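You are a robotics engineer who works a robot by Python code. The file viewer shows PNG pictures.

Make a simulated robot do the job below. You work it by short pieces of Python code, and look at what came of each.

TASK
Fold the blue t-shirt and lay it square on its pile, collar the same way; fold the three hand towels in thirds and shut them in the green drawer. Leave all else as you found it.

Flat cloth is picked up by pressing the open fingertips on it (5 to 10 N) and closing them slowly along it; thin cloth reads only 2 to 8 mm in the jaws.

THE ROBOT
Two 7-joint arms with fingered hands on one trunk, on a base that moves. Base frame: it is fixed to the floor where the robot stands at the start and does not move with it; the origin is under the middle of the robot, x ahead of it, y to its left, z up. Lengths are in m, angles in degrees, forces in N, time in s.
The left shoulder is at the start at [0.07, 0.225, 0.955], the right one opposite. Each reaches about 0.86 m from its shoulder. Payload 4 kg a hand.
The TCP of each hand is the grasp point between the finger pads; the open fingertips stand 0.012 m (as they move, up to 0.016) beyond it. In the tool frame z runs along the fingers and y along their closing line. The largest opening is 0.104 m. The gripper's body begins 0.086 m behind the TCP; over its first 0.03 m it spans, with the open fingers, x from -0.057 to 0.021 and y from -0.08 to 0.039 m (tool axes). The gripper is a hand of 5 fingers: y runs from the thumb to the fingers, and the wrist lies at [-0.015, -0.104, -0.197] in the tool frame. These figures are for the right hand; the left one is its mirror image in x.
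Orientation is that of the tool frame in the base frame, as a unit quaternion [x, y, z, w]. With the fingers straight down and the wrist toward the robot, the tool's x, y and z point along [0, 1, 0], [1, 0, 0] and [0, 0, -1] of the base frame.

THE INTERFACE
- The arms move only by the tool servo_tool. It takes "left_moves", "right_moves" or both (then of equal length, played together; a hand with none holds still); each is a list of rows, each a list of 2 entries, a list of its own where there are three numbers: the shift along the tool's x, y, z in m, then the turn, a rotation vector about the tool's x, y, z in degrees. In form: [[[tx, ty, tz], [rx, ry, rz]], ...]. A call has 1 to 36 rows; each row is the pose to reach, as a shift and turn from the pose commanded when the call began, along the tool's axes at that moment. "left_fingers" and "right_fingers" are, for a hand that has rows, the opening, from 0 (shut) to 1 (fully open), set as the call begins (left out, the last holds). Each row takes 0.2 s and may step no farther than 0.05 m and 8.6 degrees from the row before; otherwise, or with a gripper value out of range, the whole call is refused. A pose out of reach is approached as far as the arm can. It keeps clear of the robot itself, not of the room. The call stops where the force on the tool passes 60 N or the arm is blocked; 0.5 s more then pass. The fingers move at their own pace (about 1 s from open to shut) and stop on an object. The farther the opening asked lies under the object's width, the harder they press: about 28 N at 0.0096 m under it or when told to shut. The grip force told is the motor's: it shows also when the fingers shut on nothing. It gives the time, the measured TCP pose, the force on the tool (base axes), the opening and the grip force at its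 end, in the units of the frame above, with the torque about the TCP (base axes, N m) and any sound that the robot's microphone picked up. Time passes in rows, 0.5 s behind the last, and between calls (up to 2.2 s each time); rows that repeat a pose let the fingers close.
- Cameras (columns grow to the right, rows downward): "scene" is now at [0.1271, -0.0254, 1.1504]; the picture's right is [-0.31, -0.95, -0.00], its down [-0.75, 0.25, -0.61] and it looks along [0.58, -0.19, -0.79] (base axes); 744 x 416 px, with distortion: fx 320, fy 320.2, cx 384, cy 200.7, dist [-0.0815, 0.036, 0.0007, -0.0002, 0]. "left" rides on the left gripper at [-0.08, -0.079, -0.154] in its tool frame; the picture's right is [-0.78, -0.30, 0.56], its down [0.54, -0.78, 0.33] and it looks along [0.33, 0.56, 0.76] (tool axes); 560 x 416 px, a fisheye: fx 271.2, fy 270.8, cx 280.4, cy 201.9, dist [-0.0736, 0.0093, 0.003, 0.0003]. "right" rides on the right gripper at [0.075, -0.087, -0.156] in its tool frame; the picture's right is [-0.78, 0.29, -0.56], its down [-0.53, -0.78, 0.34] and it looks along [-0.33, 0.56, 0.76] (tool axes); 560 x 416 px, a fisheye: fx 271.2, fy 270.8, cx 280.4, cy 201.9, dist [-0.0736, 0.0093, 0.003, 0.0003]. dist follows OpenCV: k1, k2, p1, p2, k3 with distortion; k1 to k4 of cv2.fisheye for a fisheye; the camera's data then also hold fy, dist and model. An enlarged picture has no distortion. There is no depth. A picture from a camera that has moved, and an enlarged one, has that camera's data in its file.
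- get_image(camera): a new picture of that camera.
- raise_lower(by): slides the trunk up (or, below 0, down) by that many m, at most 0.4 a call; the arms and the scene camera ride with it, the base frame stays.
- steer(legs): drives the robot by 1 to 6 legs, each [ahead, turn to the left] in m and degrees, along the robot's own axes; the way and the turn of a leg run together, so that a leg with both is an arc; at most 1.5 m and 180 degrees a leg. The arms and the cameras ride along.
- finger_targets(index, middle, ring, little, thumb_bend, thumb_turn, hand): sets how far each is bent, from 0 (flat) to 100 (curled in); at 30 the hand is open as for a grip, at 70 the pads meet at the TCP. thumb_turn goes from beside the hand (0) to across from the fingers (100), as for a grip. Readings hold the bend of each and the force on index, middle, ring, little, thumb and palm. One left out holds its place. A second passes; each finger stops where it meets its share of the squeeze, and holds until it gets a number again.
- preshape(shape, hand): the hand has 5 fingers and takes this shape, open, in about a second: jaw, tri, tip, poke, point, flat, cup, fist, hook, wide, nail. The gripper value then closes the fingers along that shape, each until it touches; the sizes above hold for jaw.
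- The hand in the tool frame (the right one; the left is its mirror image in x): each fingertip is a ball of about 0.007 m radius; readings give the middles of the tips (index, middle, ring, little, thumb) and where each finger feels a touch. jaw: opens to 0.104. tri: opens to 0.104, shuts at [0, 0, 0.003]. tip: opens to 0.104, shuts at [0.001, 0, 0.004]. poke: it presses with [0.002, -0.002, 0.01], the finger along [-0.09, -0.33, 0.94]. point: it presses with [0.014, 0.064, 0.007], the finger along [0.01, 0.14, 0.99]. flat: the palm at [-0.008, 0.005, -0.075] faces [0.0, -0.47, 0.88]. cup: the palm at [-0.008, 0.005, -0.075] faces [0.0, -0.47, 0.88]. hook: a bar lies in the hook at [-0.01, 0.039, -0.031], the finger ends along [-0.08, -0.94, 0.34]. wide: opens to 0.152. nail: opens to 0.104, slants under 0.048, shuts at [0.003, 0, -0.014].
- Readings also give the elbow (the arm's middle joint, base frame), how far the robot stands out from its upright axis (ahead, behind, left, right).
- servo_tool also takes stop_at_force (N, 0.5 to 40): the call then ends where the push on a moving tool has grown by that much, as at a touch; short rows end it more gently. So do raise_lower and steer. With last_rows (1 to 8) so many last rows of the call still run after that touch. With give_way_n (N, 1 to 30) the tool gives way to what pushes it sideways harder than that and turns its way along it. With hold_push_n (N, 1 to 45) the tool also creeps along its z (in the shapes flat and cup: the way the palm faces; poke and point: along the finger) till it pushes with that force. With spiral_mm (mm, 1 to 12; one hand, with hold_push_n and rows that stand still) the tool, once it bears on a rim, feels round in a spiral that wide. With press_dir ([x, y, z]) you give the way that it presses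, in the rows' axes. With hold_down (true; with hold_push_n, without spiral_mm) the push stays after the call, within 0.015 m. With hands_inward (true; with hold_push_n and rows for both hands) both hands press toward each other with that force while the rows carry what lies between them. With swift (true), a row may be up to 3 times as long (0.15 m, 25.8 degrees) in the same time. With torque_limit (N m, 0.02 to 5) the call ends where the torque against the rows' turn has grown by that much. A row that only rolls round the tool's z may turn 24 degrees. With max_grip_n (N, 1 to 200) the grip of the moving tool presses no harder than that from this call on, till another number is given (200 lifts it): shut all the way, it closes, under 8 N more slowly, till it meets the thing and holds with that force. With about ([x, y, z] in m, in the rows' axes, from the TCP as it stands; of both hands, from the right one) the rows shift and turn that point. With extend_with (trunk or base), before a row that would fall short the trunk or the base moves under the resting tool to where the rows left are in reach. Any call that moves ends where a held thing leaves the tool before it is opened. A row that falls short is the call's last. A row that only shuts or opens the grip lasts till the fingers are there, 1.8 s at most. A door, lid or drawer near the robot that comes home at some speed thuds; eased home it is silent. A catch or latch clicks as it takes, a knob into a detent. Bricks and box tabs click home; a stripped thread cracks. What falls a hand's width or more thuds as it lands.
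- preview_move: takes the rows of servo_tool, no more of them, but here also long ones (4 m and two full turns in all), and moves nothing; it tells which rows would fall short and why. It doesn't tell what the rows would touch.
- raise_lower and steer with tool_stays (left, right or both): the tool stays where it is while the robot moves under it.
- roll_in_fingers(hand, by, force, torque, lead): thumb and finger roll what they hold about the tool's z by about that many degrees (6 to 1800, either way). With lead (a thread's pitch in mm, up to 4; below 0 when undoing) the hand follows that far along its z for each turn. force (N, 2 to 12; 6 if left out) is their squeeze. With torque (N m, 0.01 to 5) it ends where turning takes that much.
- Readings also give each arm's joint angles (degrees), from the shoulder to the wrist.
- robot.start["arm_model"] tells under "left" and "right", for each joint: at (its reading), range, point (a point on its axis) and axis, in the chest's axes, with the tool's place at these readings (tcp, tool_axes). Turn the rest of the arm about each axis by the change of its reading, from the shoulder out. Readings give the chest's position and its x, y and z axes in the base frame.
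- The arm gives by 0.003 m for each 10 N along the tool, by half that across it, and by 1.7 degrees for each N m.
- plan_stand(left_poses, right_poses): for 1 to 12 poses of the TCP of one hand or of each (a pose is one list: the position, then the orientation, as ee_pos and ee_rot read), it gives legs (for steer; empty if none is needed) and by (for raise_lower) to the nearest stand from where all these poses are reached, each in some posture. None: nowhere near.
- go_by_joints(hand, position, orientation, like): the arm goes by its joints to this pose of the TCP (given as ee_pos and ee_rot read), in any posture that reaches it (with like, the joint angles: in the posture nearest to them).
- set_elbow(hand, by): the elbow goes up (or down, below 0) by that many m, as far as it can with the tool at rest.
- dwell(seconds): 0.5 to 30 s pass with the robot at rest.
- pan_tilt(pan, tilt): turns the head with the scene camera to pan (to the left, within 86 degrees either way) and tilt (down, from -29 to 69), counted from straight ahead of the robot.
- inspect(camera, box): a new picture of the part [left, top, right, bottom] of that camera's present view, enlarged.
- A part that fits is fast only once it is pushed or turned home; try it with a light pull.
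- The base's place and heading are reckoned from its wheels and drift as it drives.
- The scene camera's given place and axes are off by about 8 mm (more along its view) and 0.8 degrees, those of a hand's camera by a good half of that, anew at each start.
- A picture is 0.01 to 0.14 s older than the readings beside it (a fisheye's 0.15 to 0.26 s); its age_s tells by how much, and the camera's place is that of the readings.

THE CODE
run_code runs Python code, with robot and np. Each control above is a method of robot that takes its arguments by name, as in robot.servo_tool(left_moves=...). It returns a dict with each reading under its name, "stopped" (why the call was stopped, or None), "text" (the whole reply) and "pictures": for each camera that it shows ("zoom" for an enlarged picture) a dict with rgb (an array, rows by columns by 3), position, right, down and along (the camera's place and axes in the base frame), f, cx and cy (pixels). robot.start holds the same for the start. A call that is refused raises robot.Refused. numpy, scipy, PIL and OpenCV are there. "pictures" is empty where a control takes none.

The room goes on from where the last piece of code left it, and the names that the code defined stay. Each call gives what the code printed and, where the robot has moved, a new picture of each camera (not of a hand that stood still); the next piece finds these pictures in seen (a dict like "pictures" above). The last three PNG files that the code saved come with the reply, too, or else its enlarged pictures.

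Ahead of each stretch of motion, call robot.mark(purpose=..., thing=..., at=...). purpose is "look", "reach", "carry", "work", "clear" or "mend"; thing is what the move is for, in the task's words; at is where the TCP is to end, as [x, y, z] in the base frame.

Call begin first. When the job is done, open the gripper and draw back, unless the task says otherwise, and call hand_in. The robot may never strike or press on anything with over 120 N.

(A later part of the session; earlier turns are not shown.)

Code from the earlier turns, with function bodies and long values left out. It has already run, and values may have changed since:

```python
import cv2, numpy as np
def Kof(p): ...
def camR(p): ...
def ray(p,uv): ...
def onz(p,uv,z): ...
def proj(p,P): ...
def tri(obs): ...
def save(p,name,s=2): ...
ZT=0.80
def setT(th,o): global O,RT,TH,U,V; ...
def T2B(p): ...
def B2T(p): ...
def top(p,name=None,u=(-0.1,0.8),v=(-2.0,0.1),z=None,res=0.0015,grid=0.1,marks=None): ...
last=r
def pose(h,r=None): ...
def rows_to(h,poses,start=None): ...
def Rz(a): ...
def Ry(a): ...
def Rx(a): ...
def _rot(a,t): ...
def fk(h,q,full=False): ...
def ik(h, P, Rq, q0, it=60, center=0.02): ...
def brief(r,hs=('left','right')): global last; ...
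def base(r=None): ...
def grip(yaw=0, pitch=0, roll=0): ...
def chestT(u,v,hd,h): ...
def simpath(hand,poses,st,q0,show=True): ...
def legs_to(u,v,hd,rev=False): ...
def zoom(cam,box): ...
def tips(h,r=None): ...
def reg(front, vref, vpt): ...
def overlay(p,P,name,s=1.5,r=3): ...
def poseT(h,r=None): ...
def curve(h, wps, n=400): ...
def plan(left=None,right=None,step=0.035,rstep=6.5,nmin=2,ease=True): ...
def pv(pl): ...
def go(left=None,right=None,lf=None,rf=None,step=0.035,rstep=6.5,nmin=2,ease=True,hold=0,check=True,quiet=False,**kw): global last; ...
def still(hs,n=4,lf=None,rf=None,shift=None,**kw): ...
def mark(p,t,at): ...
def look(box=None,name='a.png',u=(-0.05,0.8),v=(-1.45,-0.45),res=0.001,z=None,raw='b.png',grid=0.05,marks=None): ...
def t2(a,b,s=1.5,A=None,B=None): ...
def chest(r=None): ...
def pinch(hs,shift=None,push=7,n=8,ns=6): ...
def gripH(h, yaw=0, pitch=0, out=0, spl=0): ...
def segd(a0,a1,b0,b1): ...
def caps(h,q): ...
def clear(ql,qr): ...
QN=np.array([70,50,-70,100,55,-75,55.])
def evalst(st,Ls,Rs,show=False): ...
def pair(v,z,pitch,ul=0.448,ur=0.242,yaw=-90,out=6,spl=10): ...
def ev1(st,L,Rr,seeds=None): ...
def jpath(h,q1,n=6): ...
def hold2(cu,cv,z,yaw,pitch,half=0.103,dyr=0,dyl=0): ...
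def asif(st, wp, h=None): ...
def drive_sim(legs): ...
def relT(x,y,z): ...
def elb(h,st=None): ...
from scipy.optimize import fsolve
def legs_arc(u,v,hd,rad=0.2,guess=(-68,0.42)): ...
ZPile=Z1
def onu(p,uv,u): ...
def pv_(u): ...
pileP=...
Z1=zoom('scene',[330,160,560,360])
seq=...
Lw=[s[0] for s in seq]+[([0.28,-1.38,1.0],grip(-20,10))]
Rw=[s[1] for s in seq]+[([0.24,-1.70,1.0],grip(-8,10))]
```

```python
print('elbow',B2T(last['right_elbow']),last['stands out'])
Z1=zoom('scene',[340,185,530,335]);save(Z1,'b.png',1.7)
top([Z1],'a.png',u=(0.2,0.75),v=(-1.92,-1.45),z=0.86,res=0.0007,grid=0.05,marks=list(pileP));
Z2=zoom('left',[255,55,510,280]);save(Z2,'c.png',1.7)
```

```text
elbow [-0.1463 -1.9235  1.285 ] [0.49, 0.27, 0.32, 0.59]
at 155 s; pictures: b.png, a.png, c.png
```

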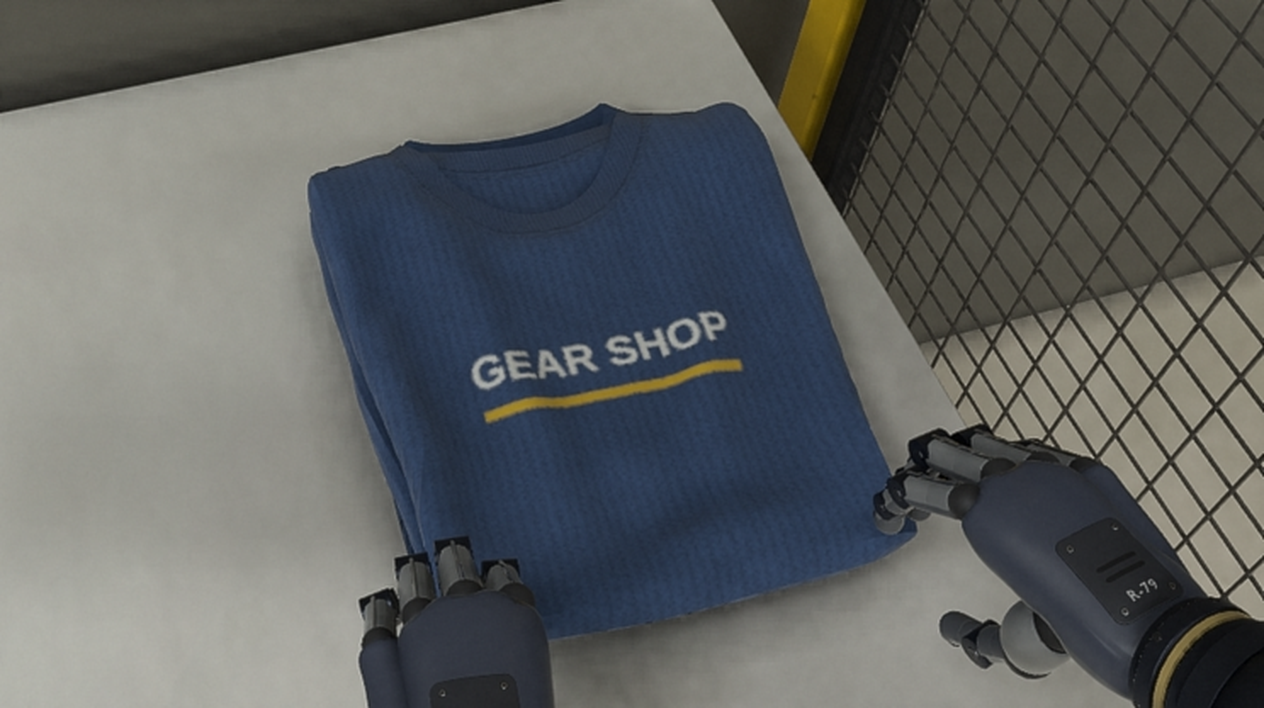

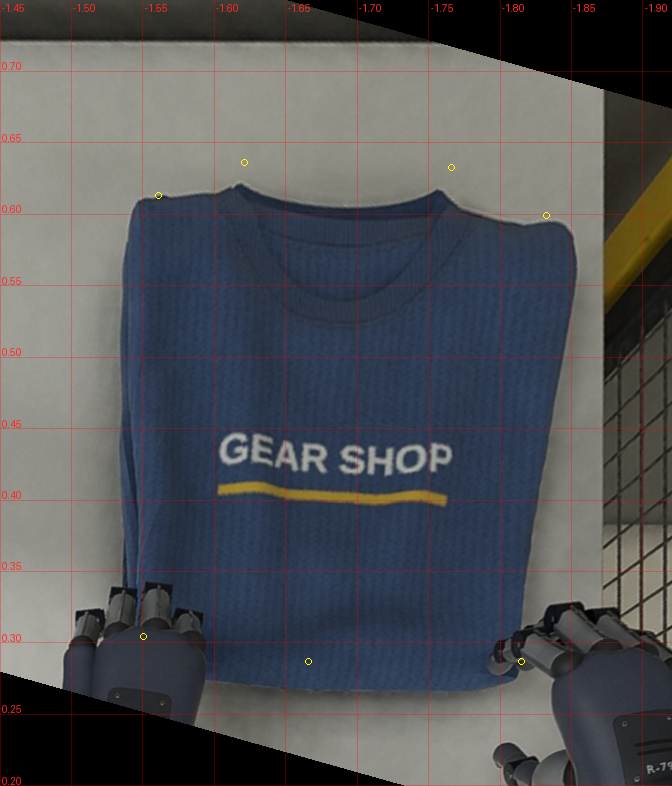

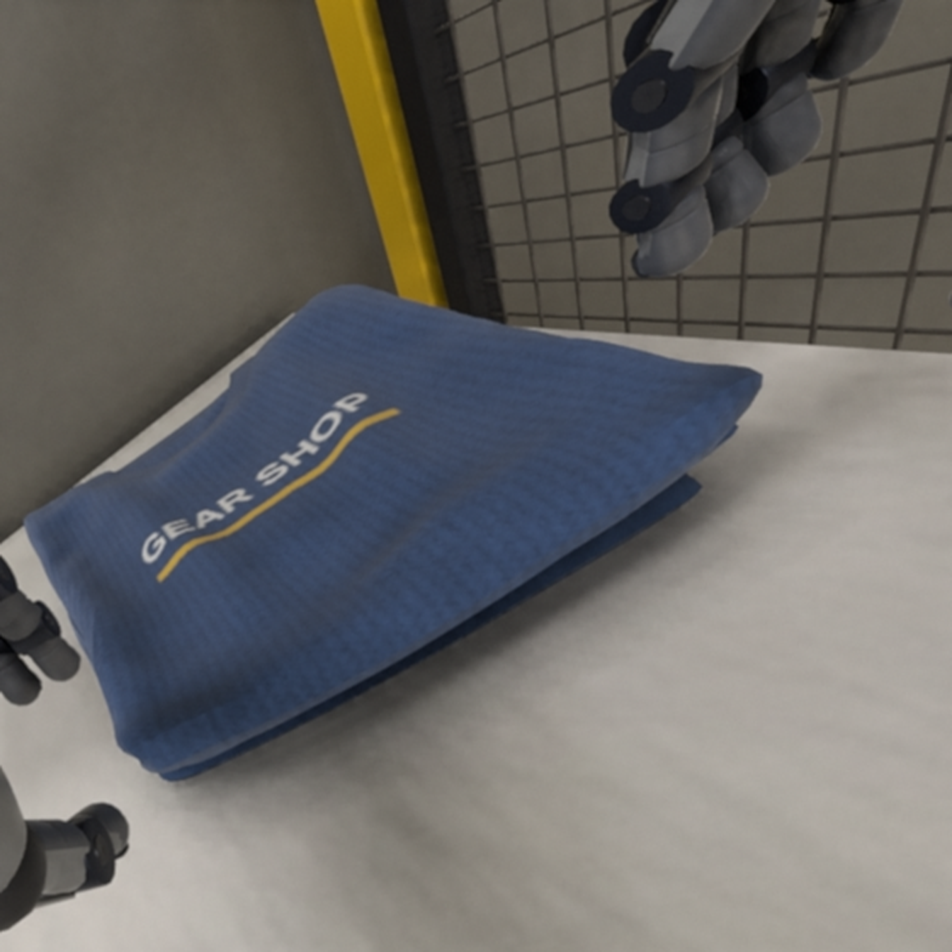

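```python
def mk(x): return [[-0.11,40.0],[0.0,float(x[0])],[float(x[1]),0.0],[0.0,float(78-base()[2]-40-x[0])]]
x=fsolve(lambda x:drive_sim(mk(x))[:2]-[-0.225,-0.89],[65,0.5]);legs=mk(x);print(legs)
legs=legs[:3];print(drive_sim(legs))
mark('reach','green drawer',[-0.18,-0.5,0.94])
brief(robot.steer(legs=legs));print(base())
```

```text
[[-0.11, 40.0], [0.0, 65.44871268840413], [0.5165863732938457, 0.0], [0.0, -11.676902256101982]]
[-0.225  -0.89   89.6769]
t=163.6 stopped=None
left T=[-0.1419 -0.4945  0.9394] F=[-3.  -1.1  3.9] w=0.0420 g=0.0 ff=[0.0, 0.1, 0.0, 0.1, 0.0, 0.0] q=[20, 10, -87, 93, -39, -87, 98]
right T=[ 0.0778 -0.4522  0.9393] F=[-1.8 -1.  -0.8] w=0.0427 g=0.0 ff=[0.1, 0.0, 0.0, 0.0, 0.1, 0.0] q=[15, 65, -68, 102, 123, 19, -64]
[-0.2074 -0.8801 87.8282]
at 164 s; pictures: scene, right, left
```

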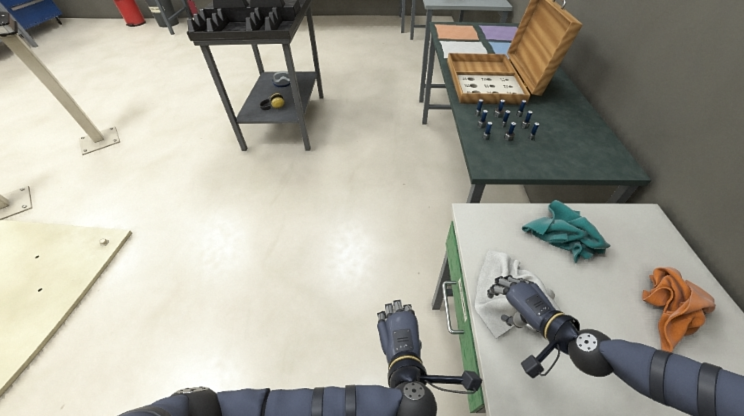

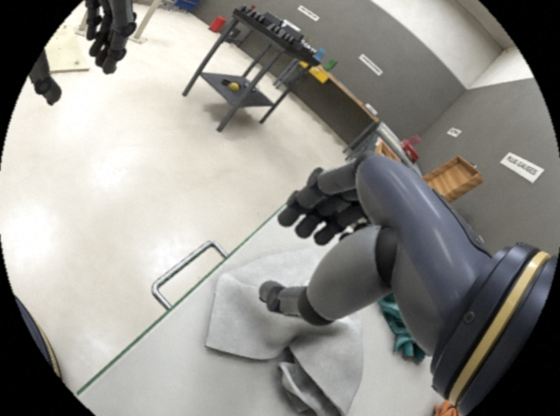

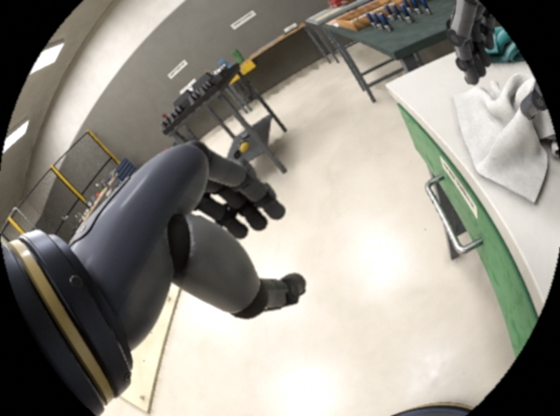

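```python
S7,R7,L7=seen['scene'],seen['right'],seen['left']
Z1=zoom('scene',[400,185,744,416]);Z2=zoom('right',[135,220,255,325]);Z3=zoom('left',[400,155,510,265])
save(Z1,'a.png',1.7);save(Z2,'b.png',1.5);save(Z3,'c.png',1.5)
print('corners',B2T(onz(S7,[(452,204),(657,204),(486,414),(743,320)],ZT)))
```

```text
corners [[ 0.0661 -0.0173  0.8   ]
 [ 0.8214 -0.0476  0.8   ]
 [ 0.0326 -0.6452  0.8   ]
 [ 0.788  -0.4659  0.8   ]]
at 164 s; pictures: a.png, b.png, c.png
```

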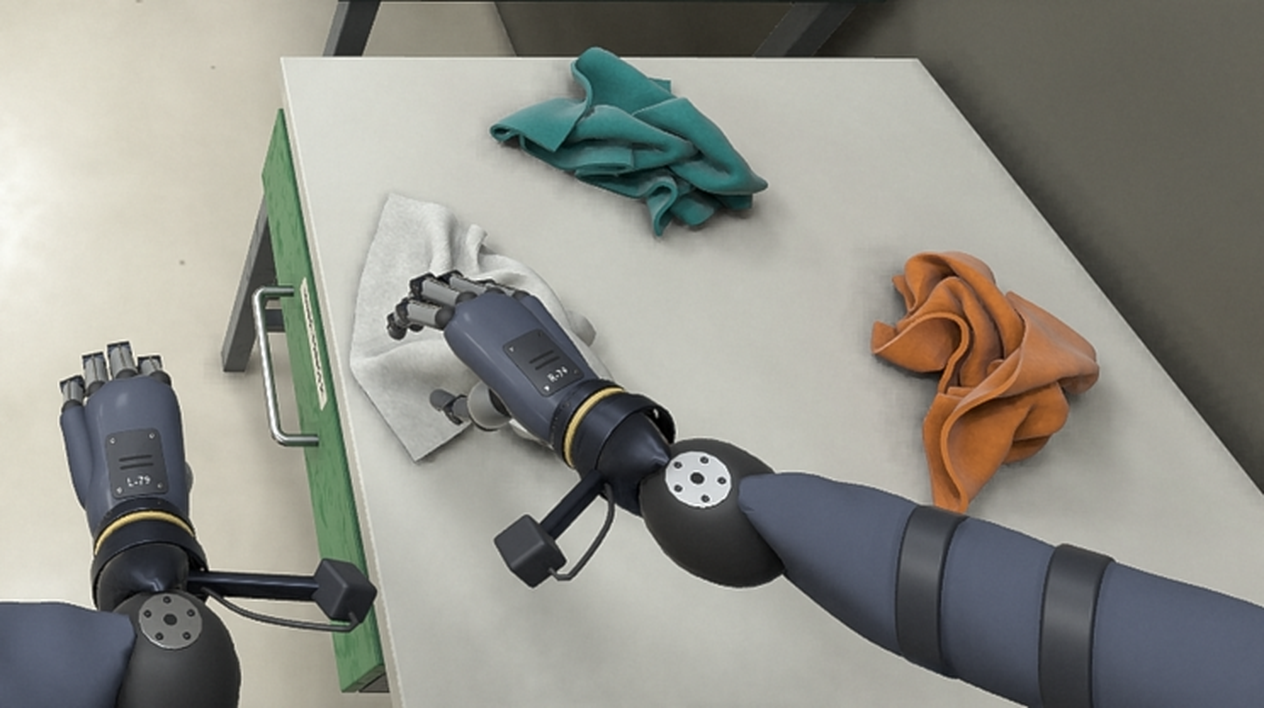

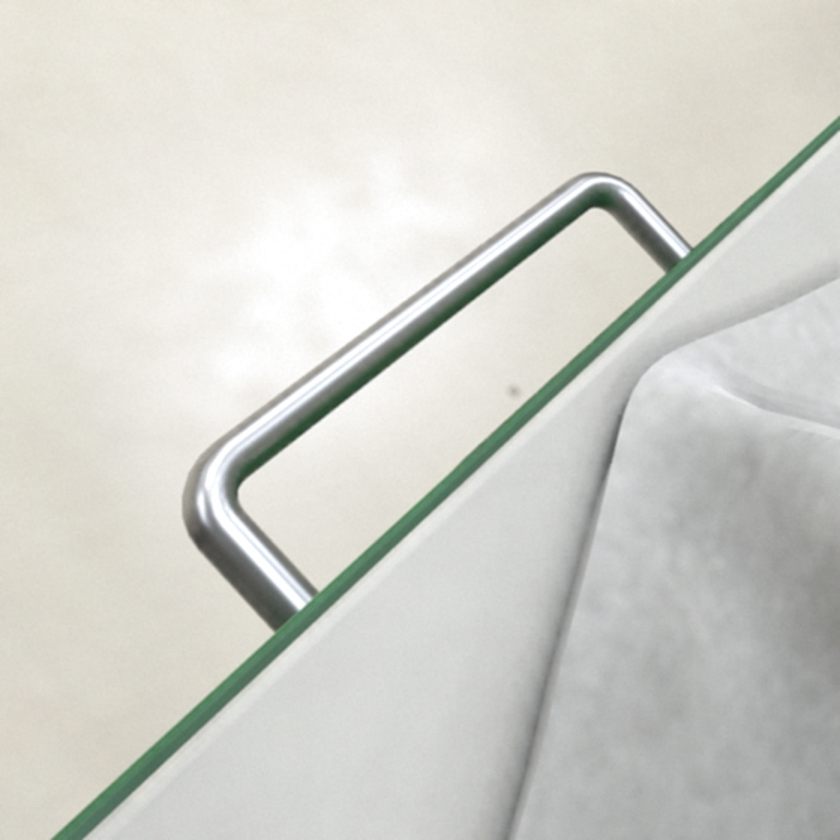

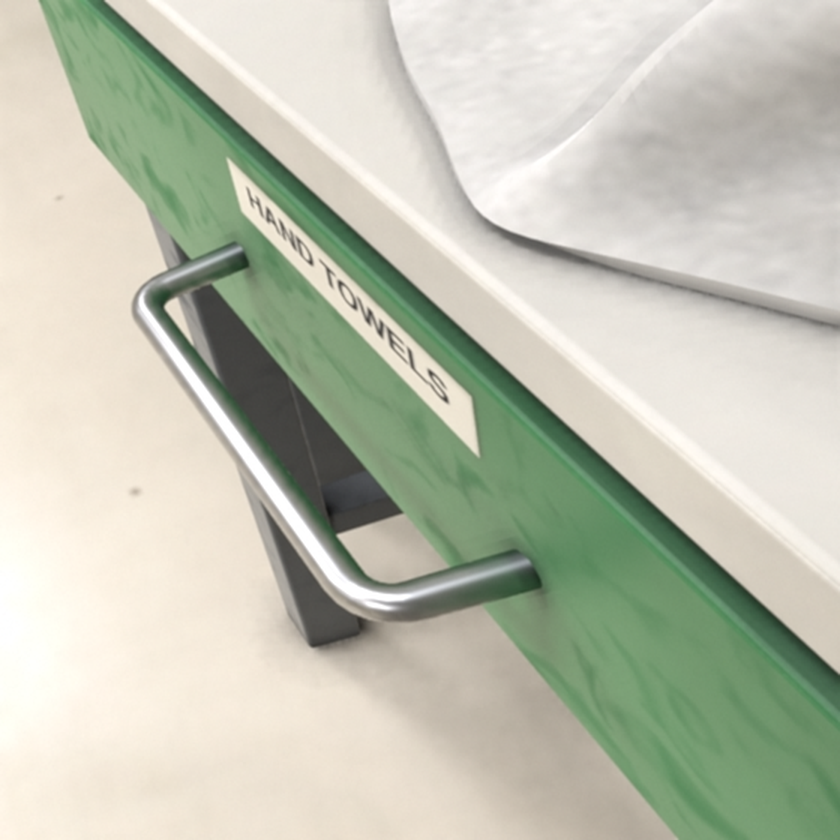

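```python
c0=onz(Z1,[np.array((281,57))/1.7],ZT)[0]; c1=onz(Z1,[np.array((403,706))/1.7],ZT)[0]; c2=onz(Z1,[np.array((917,59))/1.7],ZT)[0]
a1=np.arctan2(*(c0-c1)[1::-1])-np.pi/2; a2=np.arctan2(*(c2-c0)[1::-1]);print(np.degrees([a1,a2]),np.linalg.norm(c2-c0))
setT((a1+a2)/2,[c0[0],c0[1],0]);print(base())
def t3(*obs):
    X,e=tri([(p,np.array(uv)/s) for p,uv,s in obs]);return B2T(X).round(4),e
print('hL',t3((Z1,(261,295),1.7),(Z2,(597,190),1.5),(Z3,(147,303),1.5)))
print('hR',t3((Z1,(281,438),1.7),(Z2,(212,497),1.5),(Z3,(365,598),1.5)))
print('footL',t3((Z1,(292,290),1.7),(Z3,(243,255),1.5)),'footR',t3((Z1,(318,440),1.7),(Z3,(530,568),1.5)))
print('front',onu(Z1,np.array([(280,109),(262,178),(341,690),(379,665)])/1.7,-0.003))
top([Z1],'a.png',u=(-0.1,0.8),v=(-0.65,0.05),z=0.82,res=0.001,grid=0.05);
```

```text
[26.9547 26.8142] 0.7542864816028966
[-0.237  -0.8768 90.3155]
hL (array([-0.0384, -0.2495,  0.6871]), [0.0006, 0.0011, 0.0013])
hR (array([-0.0367, -0.4002,  0.6812]), [0.0018, 0.0011, 0.0014])
footL (array([-0.0013, -0.243 ,  0.6859]), [0.0023, 0.0023]) footR (array([ 0.0017, -0.4034,  0.6794]), [0.0019, 0.0019])
front [[-0.003  -0.0518  0.766 ]
 [-0.003  -0.0504  0.62  ]
 [-0.003  -0.6042  0.6265]
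 [-0.003  -0.6068  0.7682]]
at 164 s; pictures: a.png
```

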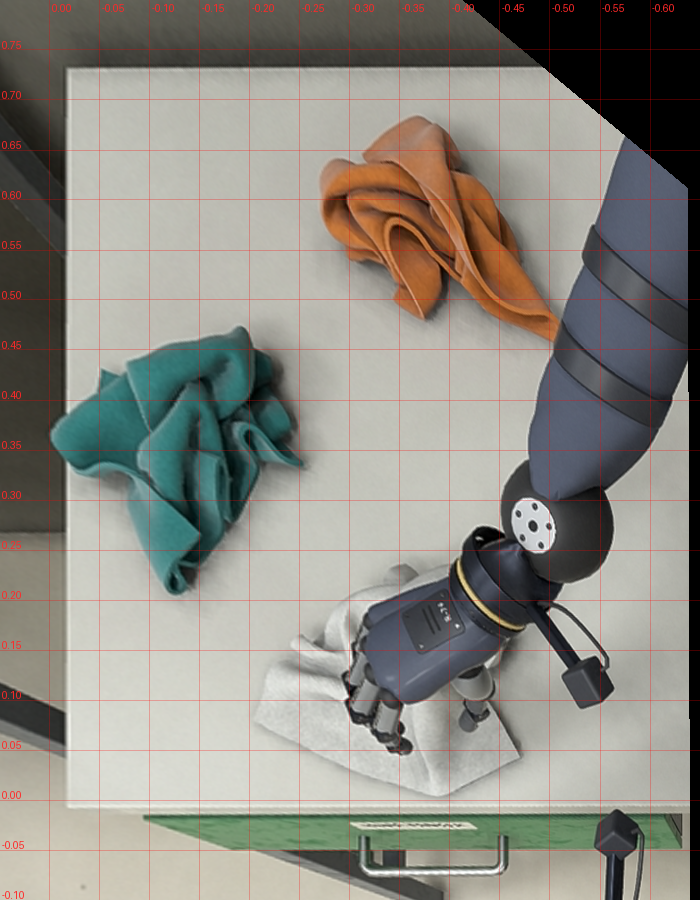

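```python
b=base()
for h in (0.14,0.18):
  for yw,pt in ((8,50),(8,65)):
    print(h,yw,pt)
    simpath('left',[([-0.12,-0.345,0.75],grip(yw,pt)),([-0.035,-0.345,0.68],grip(yw,pt)),([-0.2,-0.345,0.68],grip(yw,pt)),([-0.38,-0.345,0.68],grip(yw,pt))],(b[0],b[1],b[2],h),[40,30,-70,80,80,-50,0])
p=relT(0.42,-0.27,1.27)
simpath('right',[(p,grip(b[2]+15,10))],(b[0],b[1],b[2],0.48),QN);
```

```text
0.14 8 50
left [-0.12 -0.34  0.75] [ 30   7 -38  68 110 -51 -88] err 0.000 0.0 elbow [-0.49 -0.63  0.82]
left [-0.04 -0.34  0.68] [  34   -9  -36   39  113  -52 -109] err 0.000 0.0 elbow [-0.4  -0.61  0.84]
left [-0.2  -0.34  0.68] [  26    8  -26   57  110  -65 -101] err 0.000 0.0 elbow [-0.5  -0.65  0.81]
left [-0.38 -0.34  0.68] [  26   20  -13   51  113  -85 -105] err 0.000 0.0 elbow [-0.57 -0.65  0.82]
0.14 8 65
left [-0.12 -0.34  0.75] [  26   -1  -24   56  117  -64 -106] err 0.000 0.0 elbow [-0.45 -0.65  0.81]
left [-0.04 -0.34  0.68] [  39  -17  -14   15  114  -71 -132] err 0.009 0.7 elbow [-0.36 -0.6   0.86]
left [-0.2  -0.34  0.68] [  29    0  -11   37  113  -81 -117] err 0.000 0.0 elbow [-0.46 -0.63  0.81]
left [-0.38 -0.34  0.68] [  34   14   -6   25  116  -99 -119] err 0.000 0.0 elbow [-0.54 -0.61  0.84]
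0.18 8 50
left [-0.12 -0.34  0.75] [ 29   4 -36  60 111 -54 -97] err 0.000 0.0 elbow [-0.47 -0.63  0.85]
left [-0.04 -0.34  0.68] [  43  -17  -24   11  113  -61 -128] err 0.000 0.0 elbow [-0.36 -0.58  0.92]
left [-0.2  -0.34  0.68] [  28    4  -21   45  108  -70 -110] err 0.000 0.0 elbow [-0.48 -0.64  0.85]
left [-0.38 -0.34  0.68] [  30   17  -13   36  111  -88 -114] err 0.000 0.0 elbow [-0.56 -0.63  0.87]
0.18 8 65
left [-0.12 -0.34  0.75] [  28   -4  -22   44  118  -70 -115] err 0.000 0.0 elbow [-0.43 -0.63  0.85]
left [-0.04 -0.34  0.68] [  42  -18  -14    3  118  -73 -140] err 0.030 2.1 elbow [-0.36 -0.58  0.92]
left [-0.2  -0.34  0.68] [  38   -3   -6   13  110  -87 -131] err 0.005 0.5 elbow [-0.44 -0.59  0.89]
left [-0.38 -0.34  0.68] [  42   12   -4    3  109 -104 -132] err 0.016 1.1 elbow [-0.53 -0.58  0.91]
right [ 0.03 -0.46  1.27] [ 67  90 -64 143  60 -56  48] err 0.000 0.0 elbow [ 0.32 -0.79  1.44]
at 164 s; pictures: none, as the robot has not moved
```

```python
p=relT(0.47,-0.27,1.32)
mark('clear','right hand out of the way',p)
brief(robot.go_by_joints(hand='right',position=T2B(p).tolist(),orientation=grip(b[2]+15,10).as_quat().tolist(),like=[60,65,-60,128,55,-60,45]),('right',))
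mark('reach','green drawer handle',[-0.13,-0.345,0.76])
r=go([([-0.16,-0.41,1.03],grip(55,35)),([-0.13,-0.345,1.10],grip(8,50))],None,lf=0.42)
brief(robot.raise_lower(by=-0.34))
```

```text
t=166.3 stopped=None
right T=[ 0.0308 -0.4051  1.3204] F=[-0.9 -1.   0.3] w=0.0427 g=0.0 ff=[0.0, 0.0, 0.0, 0.1, 0.0, 0.0] q=[64, 79, -48, 133, 68, -68, 40]
t=170.0 stopped=None
left T=[-0.1308 -0.3451  1.1   ] F=[-1.1 -3.9  1.2] w=0.0435 g=0.2 ff=[0.0, 0.1, 0.1, 0.1, 0.1, 0.0] q=[38, 16, -55, 71, -50, 41, 86]
  | left joints allow a turn about the tool's z of: [250.0, -220.0]
t=174.6 stopped=None
left T=[-0.1298 -0.3453  0.7607] F=[-0.8 -6.2  2.8] w=0.0435 g=0.0 ff=[0.0, 0.1, 0.0, 0.1, 0.0, 0.1] q=[38, 16, -55, 71, -50, 41, 86]
right T=[ 0.0303 -0.4049  0.9812] F=[-0.7 -0.1  0.5] w=0.0427 g=0.2 ff=[0.0, 0.0, 0.0, 0.0, 0.1, 0.0] q=[66, 79, -51, 132, 68, -67, 40]
at 175 s; pictures: scene, right, left
```

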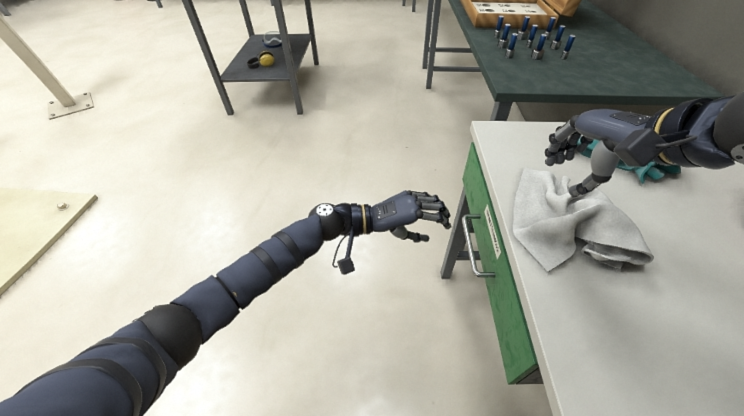

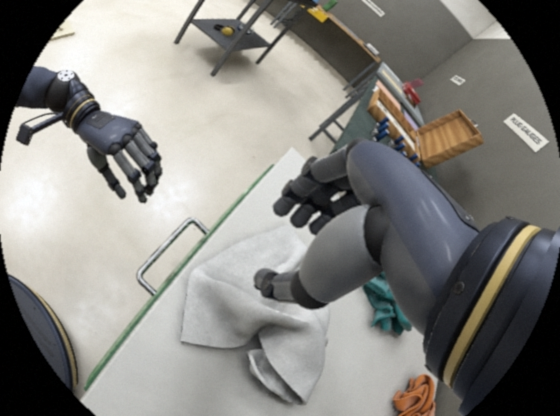

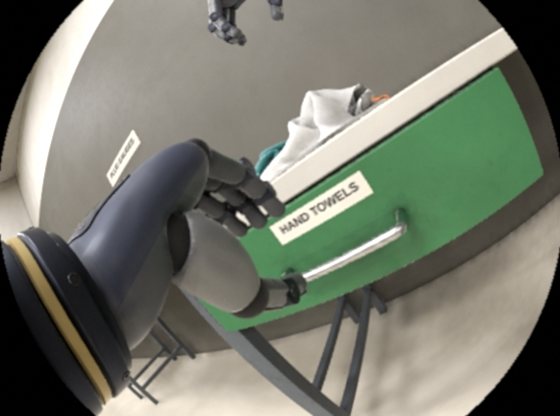

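```python
S8,R8,L8=seen['scene'],seen['right'],seen['left']
print(t3((S8,(476,273),1),(R8,(140,276),1),(L8,(404,229),1)))
print(t3((S8,(465,217),1),(R8,(191,220),1)))
Z1=zoom('scene',[430,190,560,300]);Z3=zoom('left',[280,195,430,300])
overlay(Z1,T2B([[-0.039,v,0.686] for v in (-0.25,-0.325,-0.4)]),'a.png',r=6);overlay(Z3,T2B([[-0.039,v,0.686] for v in (-0.25,-0.325,-0.4)]),'b.png',r=6)
```

```text
(array([-0.0383, -0.4071,  0.6913]), [0.0051, 0.0031, 0.0043])
(array([-0.0402, -0.2554,  0.6944]), [0.0035, 0.0035])
at 175 s; pictures: a.png, b.png
```

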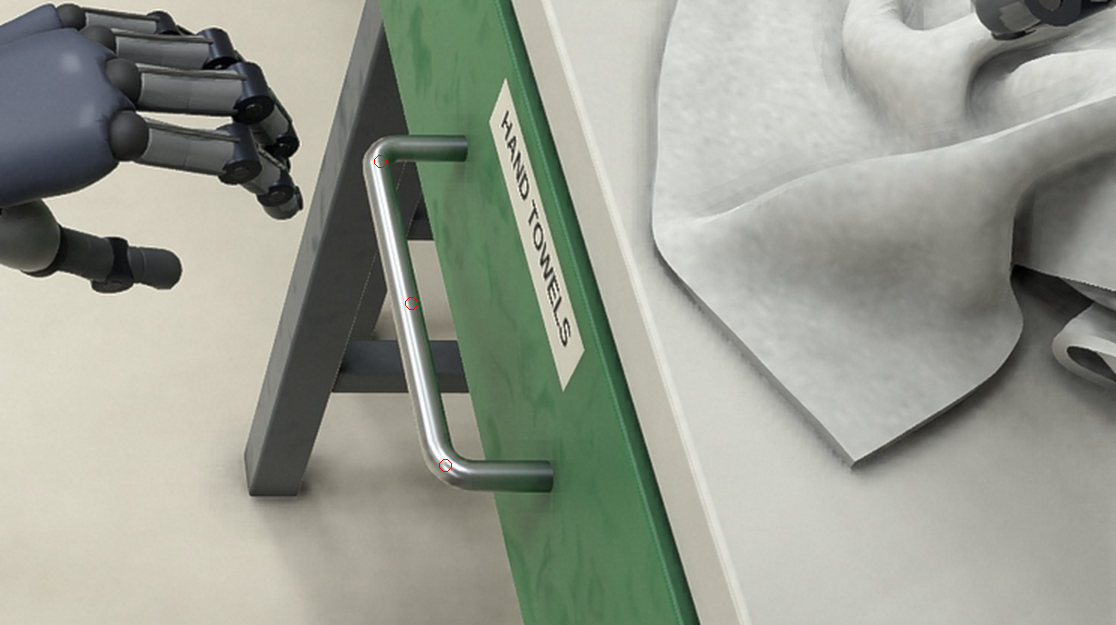

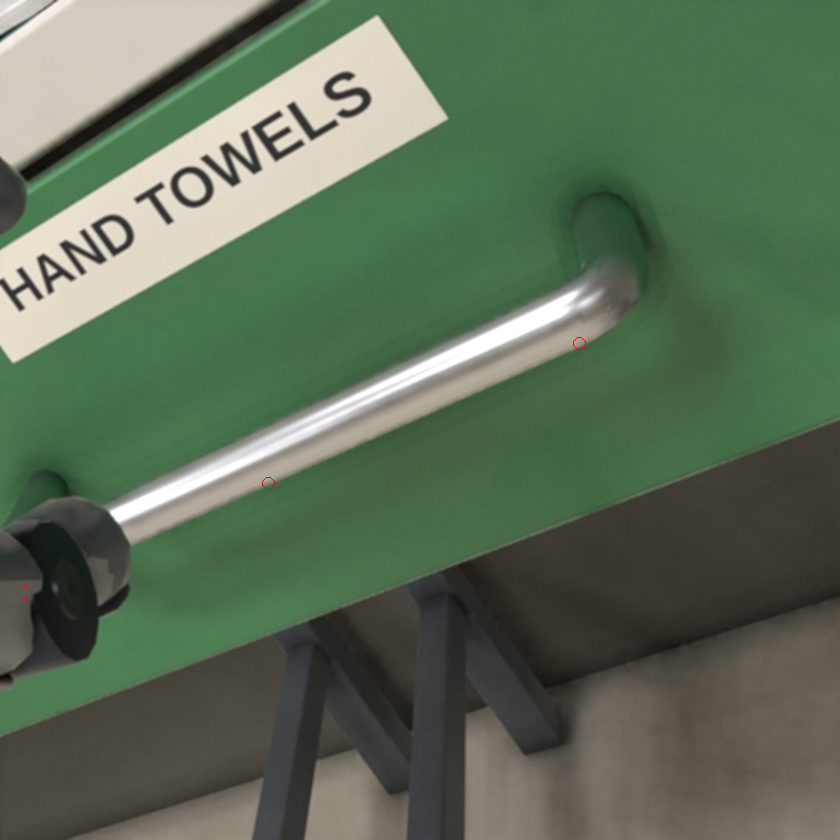

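```python
gh=grip(3,50); tz=RT.T@gh.apply([0,0,1]); ph=np.array([-0.036,-0.342,0.687])
mark('reach','green drawer handle',ph)
r=go([(ph-0.06*tz,gh),(ph-0.025*tz,gh)],None,lf=0.3,step=0.025)
r=go([(ph,gh)],None,step=0.01,stop_at_force=12)
r=still(('left',),n=3,lf=0,max_grip_n=40)
print(B2T(tips('left')))
```

```text
t=176.1 stopped=None
left T=[-0.0547 -0.3426  0.7027] F=[-1.5 -4.7  1.6] w=0.0305 g=0.1 ff=[0.0, 0.1, 0.0, 0.0, 0.1, 0.1] q=[41, -2, -54, 42, -48, 52, 71]
  | left joints allow a turn about the tool's z of: [20.0, -210.0]
t=177.6 stopped=None
left T=[-0.0369 -0.3428  0.6871] F=[ 0.7 -0.6  0.3] w=0.0305 g=0.0 ff=[0.0, 0.1, 0.0, 0.1, 0.1, 0.0] q=[45, -6, -61, 31, -37, 54, 63]
  | left joints allow a turn about the tool's z of: [10.0, -180.0]
t=179.7 stopped=None
left T=[-0.0359 -0.3431  0.6852] F=[ 3.5 -1.2 -0.5] w=0.0000 g=27.7 ff=[13.0, 5.7, 2.8, 9.3, 27.3, 0.0] q=[45, -7, -61, 30, -37, 54, 62]
  | left joints allow a turn about the tool's z of: [10.0, -180.0]
[[-0.0292 -0.3482  0.6875]
 [-0.0298 -0.3323  0.688 ]
 [-0.0309 -0.3164  0.6941]
 [-0.0408 -0.2993  0.7013]
 [-0.0361 -0.3431  0.6785]]
at 180 s; pictures: scene, left
```

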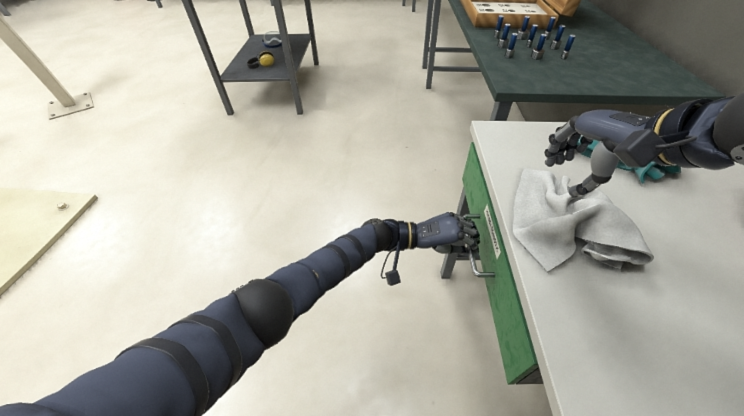

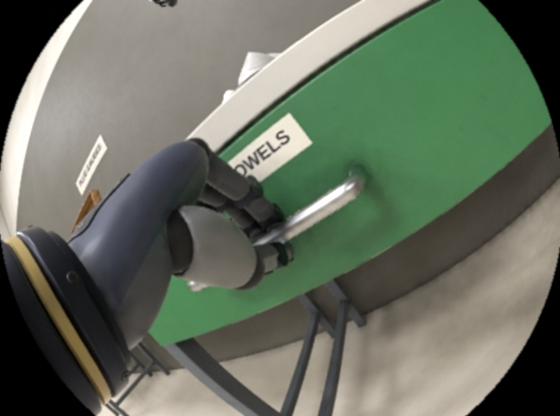

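```python
p,q=poseT('left')
mark('work','green drawer',p+[-0.25,0,0])
r=go([(p+[-0.25,0,0],q)],None,step=0.02,give_way_n=10)
print(B2T(last['left_elbow']))
```

```text
t=182.9 stopped=None
left T=[-0.2857 -0.344   0.6853] F=[1.3 0.5 0.8] w=0.0000 g=28.6 ff=[12.7, 5.6, 2.3, 7.7, 27.7, 0.1] q=[39, 25, -57, 51, -33, 68, 66]
  | left joints allow a turn about the tool's z of: [360.0, -260.0]
[-0.5885 -0.6081  0.866 ]
at 183 s; pictures: scene, left
```

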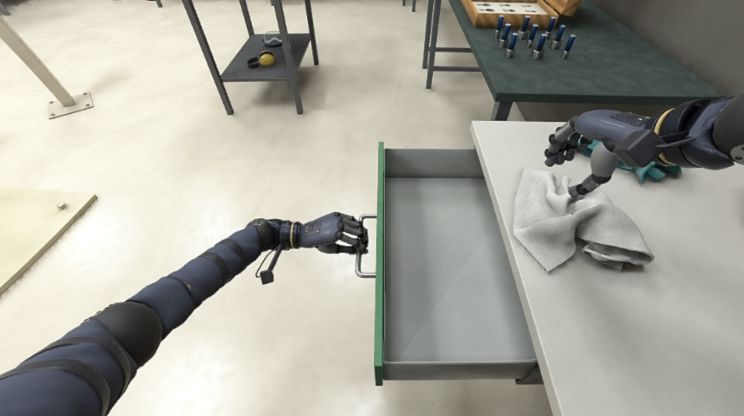

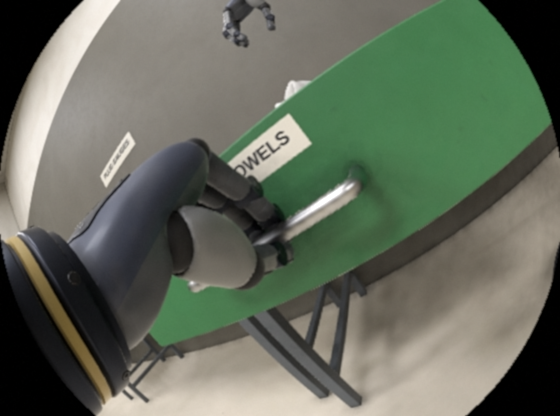

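```python
p,q=poseT('left')
mark('work','green drawer',p+[-0.14,0,0])
r=go([(p+[-0.14,0,0],q)],None,step=0.01,stop_at_force=8,ease=False)
print(B2T(last['left_elbow']))
```

```text
t=189.1 stopped=stopped in row 15 (left hand): the force on the tool changed by as much as was asked; the commanded pose now lies on the row's line, as far along as the tool got
left T=[-0.4151 -0.3442  0.685 ] F=[ 1.1 -1.6  2. ] w=0.0000 g=28.1 ff=[12.8, 5.5, 2.2, 7.2, 27.3, 0.0] q=[41, 32, -55, 38, -30, 85, 61]
  | left joints allow a turn about the tool's z of: [20.0, -140.0] | stopped in row 15 (left hand): the force on the tool changed by as much as was asked; the commanded pose now lies on the row's line, as far along as the tool got
[-0.6225 -0.6088  0.886 ]
at 189 s; pictures: scene, left
```

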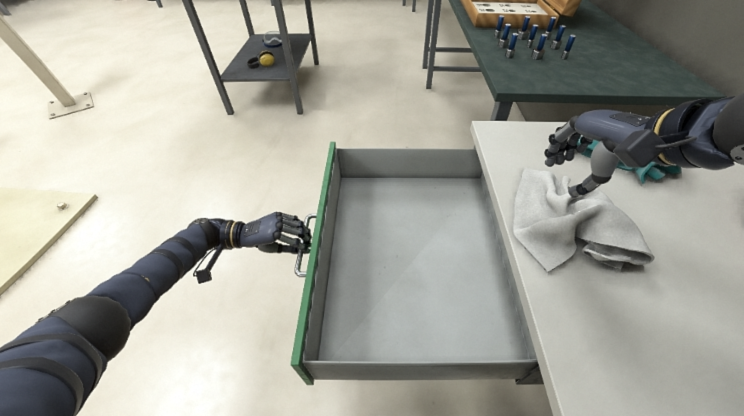

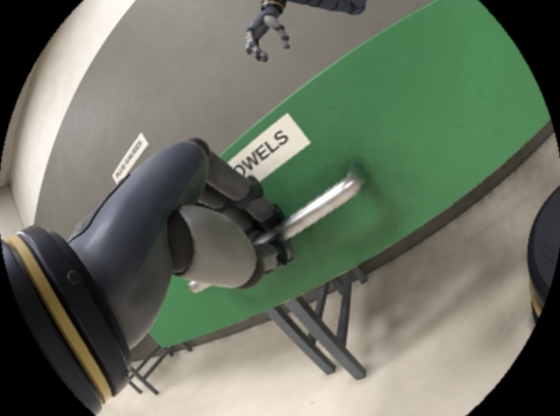

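```python
S9=seen['scene'];Z1=zoom('scene',[280,125,560,400]);save(Z1,'a.png',1.7)
for z in (0.63,0.64): print('floor',z,B2T(onz(S9,[(341,179),(480,179)],z)))
for z in (0.73,0.745,0.76): print('rim',z,B2T(onz(S9,[(337,149),(474,149),(304,362),(535,361)],z)).round(3).tolist())
print('side bottom',B2T(onz(S9,[(314,379),(515,379)],0.63)))
Zw=zoom('scene',[495,150,675,290]);save(Zw,'b.png',1.7)
Zw2=zoom('right',[170,215,350,410]);save(Zw2,'c.png',1.7)
```

```text
floor 0.63 [[-0.3678 -0.0544  0.63  ]
 [ 0.0499 -0.0525  0.63  ]]
floor 0.64 [[-0.3659 -0.0646  0.64  ]
 [ 0.0456 -0.0628  0.64  ]]
rim 0.73 [[-0.371, -0.037, 0.73], [0.014, -0.034, 0.73], [-0.371, -0.592, 0.73], [0.017, -0.592, 0.73]]
rim 0.745 [[-0.367, -0.055, 0.745], [0.008, -0.053, 0.745], [-0.367, -0.596, 0.745], [0.01, -0.596, 0.745]]
rim 0.76 [[-0.364, -0.074, 0.76], [0.001, -0.072, 0.76], [-0.364, -0.6, 0.76], [0.003, -0.6, 0.76]]
side bottom [[-0.3703 -0.5967  0.63  ]
 [ 0.0131 -0.5975  0.63  ]]
at 189 s; pictures: a.png, b.png, c.png
```

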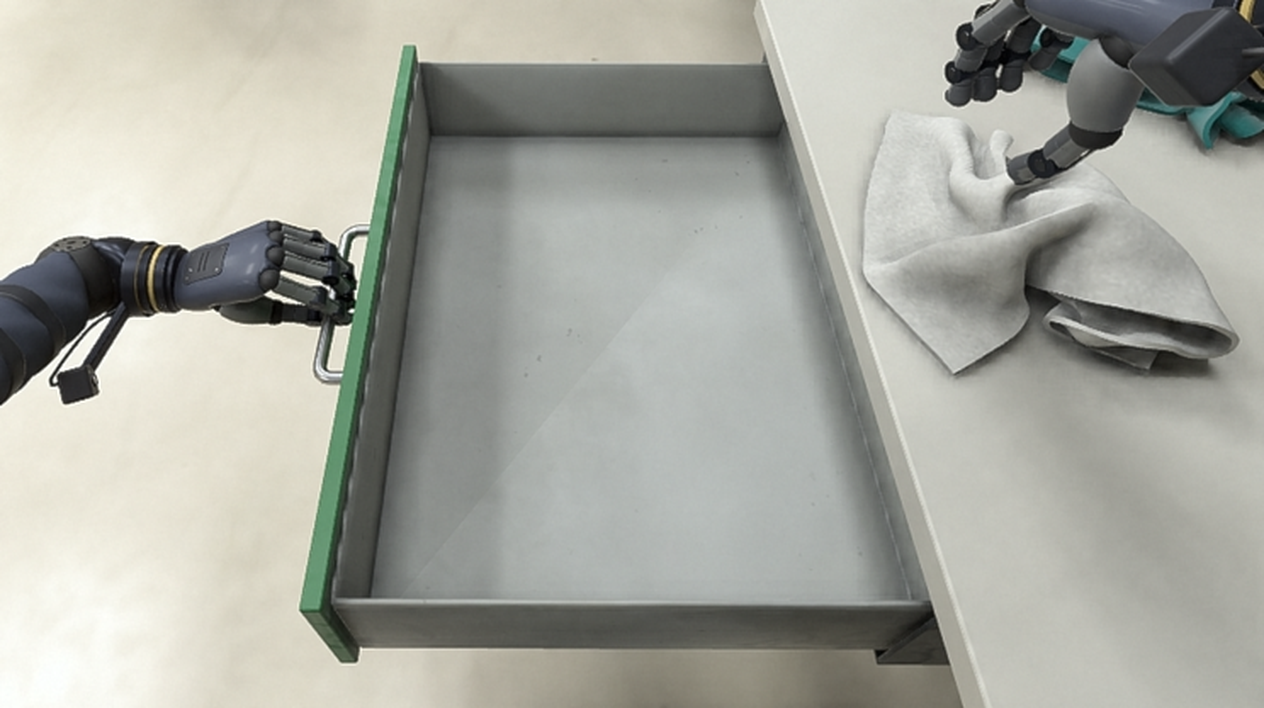

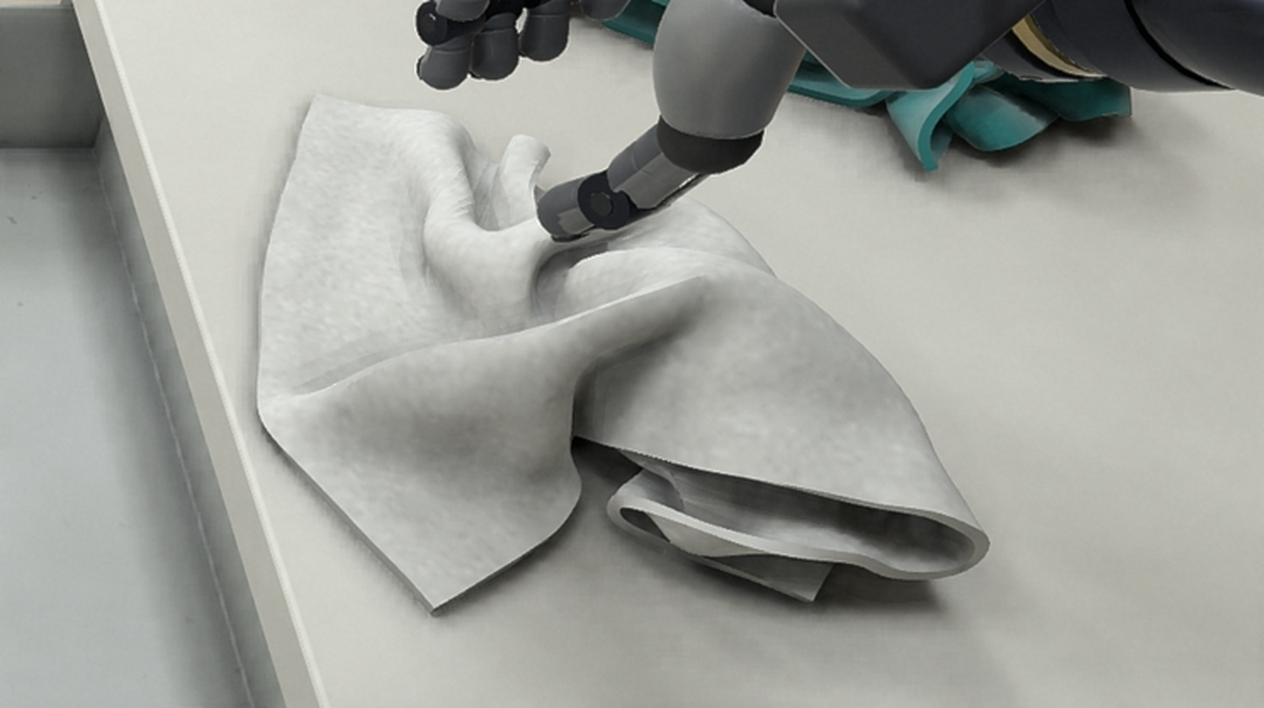

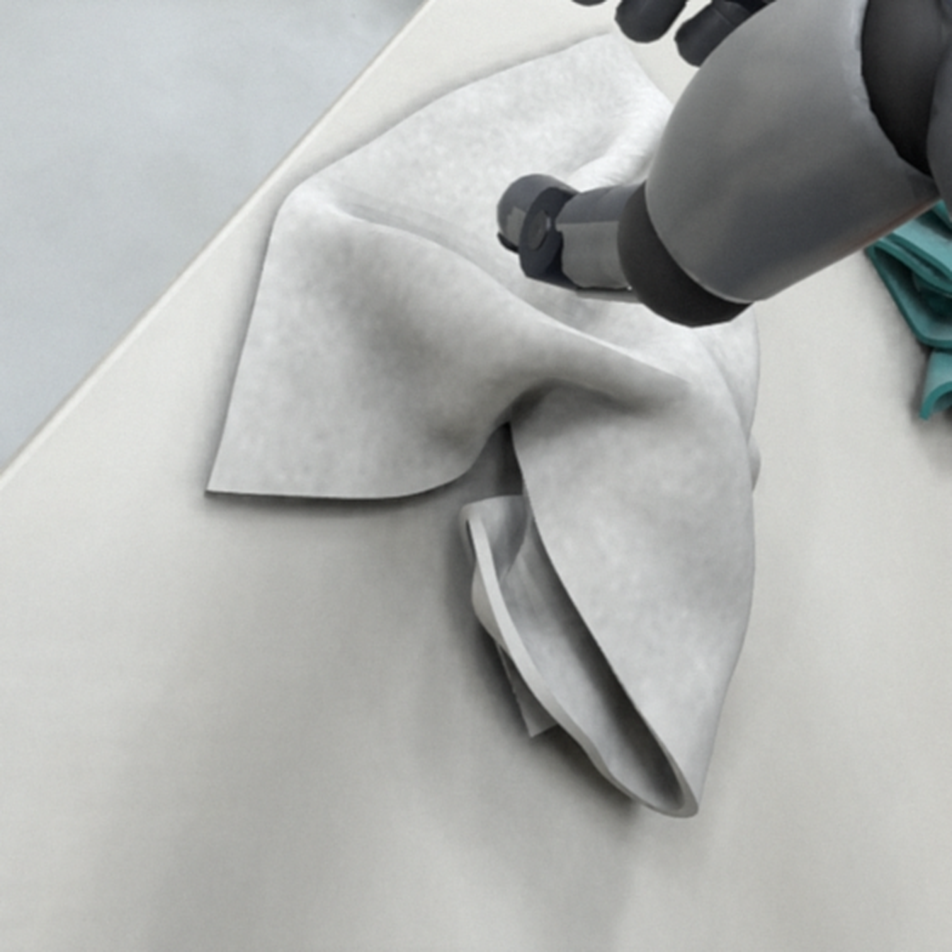

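```python
p,q=poseT('left'); tz=RT.T@q.apply([0,0,1])
mark('clear','green drawer',p+[-0.02,-0.02,0.17])
r=go([(p-0.004*tz,q),(p-0.035*tz,q),(p-0.05*tz+[0.005,-0.005,0.04],grip(6,46)),(p+[0.0,-0.02,0.17],grip(20,30))],None,lf=0.35,step=0.014,rstep=5,max_grip_n=30) if False else None
r=still(('left',),n=1,lf=0.35)
r=go([(p-0.035*tz,q),(p-0.05*tz+[0.005,-0.005,0.04],grip(6,46)),(p+[0.0,-0.02,0.17],grip(20,30))],None,step=0.03,rstep=6)
mark('reach','white hand towel',[0.1,-0.24,0.93])
brief(robot.raise_lower(by=0.11))
brief(robot.steer(legs=[[0,-45]]));print(base())
```

```text
t=190.4 stopped=None
left T=[-0.4158 -0.3435  0.6871] F=[ 0.7 -2.   1.7] w=0.0372 g=0.1 ff=[0.0, 0.1, 0.0, 0.0, 0.0, 0.0] q=[41, 32, -55, 39, -30, 85, 62]
  | left joints allow a turn about the tool's z of: [20.0, -140.0]
t=192.4 stopped=None
left T=[-0.4151 -0.3638  0.8553] F=[0.3 1.  2. ] w=0.0378 g=0.0 ff=[0.0, 0.0, 0.0, 0.0, 0.1, 0.0] q=[51, 65, -62, 102, -48, 40, 112]
  | left joints allow a turn about the tool's z of: [320.0, -20.0]
t=194.3 stopped=None
left T=[-0.4144 -0.3638  0.9646] F=[2.2 0.9 0.2] w=0.0378 g=0.1 ff=[0.0, 0.0, 0.0, 0.0, 0.0, 0.0] q=[51, 65, -62, 102, -48, 40, 112]
right T=[ 0.0304 -0.4045  1.0886] F=[-0.2 -1.3 -1.6] w=0.0427 g=0.1 ff=[0.0, 0.0, 0.1, 0.1, 0.1, 0.0] q=[66, 79, -51, 133, 68, -67, 40]
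t=196.9 stopped=None
left T=[-0.009  -0.3841  0.965 ] F=[ 0.7 -1.3  0.9] w=0.0378 g=0.0 ff=[0.0, 0.0, 0.0, 0.0, 0.1, 0.0] q=[51, 65, -62, 102, -48, 40, 112]
right T=[ 0.2827 -0.7223  1.0903] F=[-1.3 -0.7 -0.3] w=0.0427 g=0.1 ff=[0.0, 0.0, 0.0, 0.0, 0.1, 0.0] q=[66, 79, -51, 133, 68, -67, 40]
[-0.2365 -0.8787 46.0155]
at 197 s; pictures: scene, right, left
```

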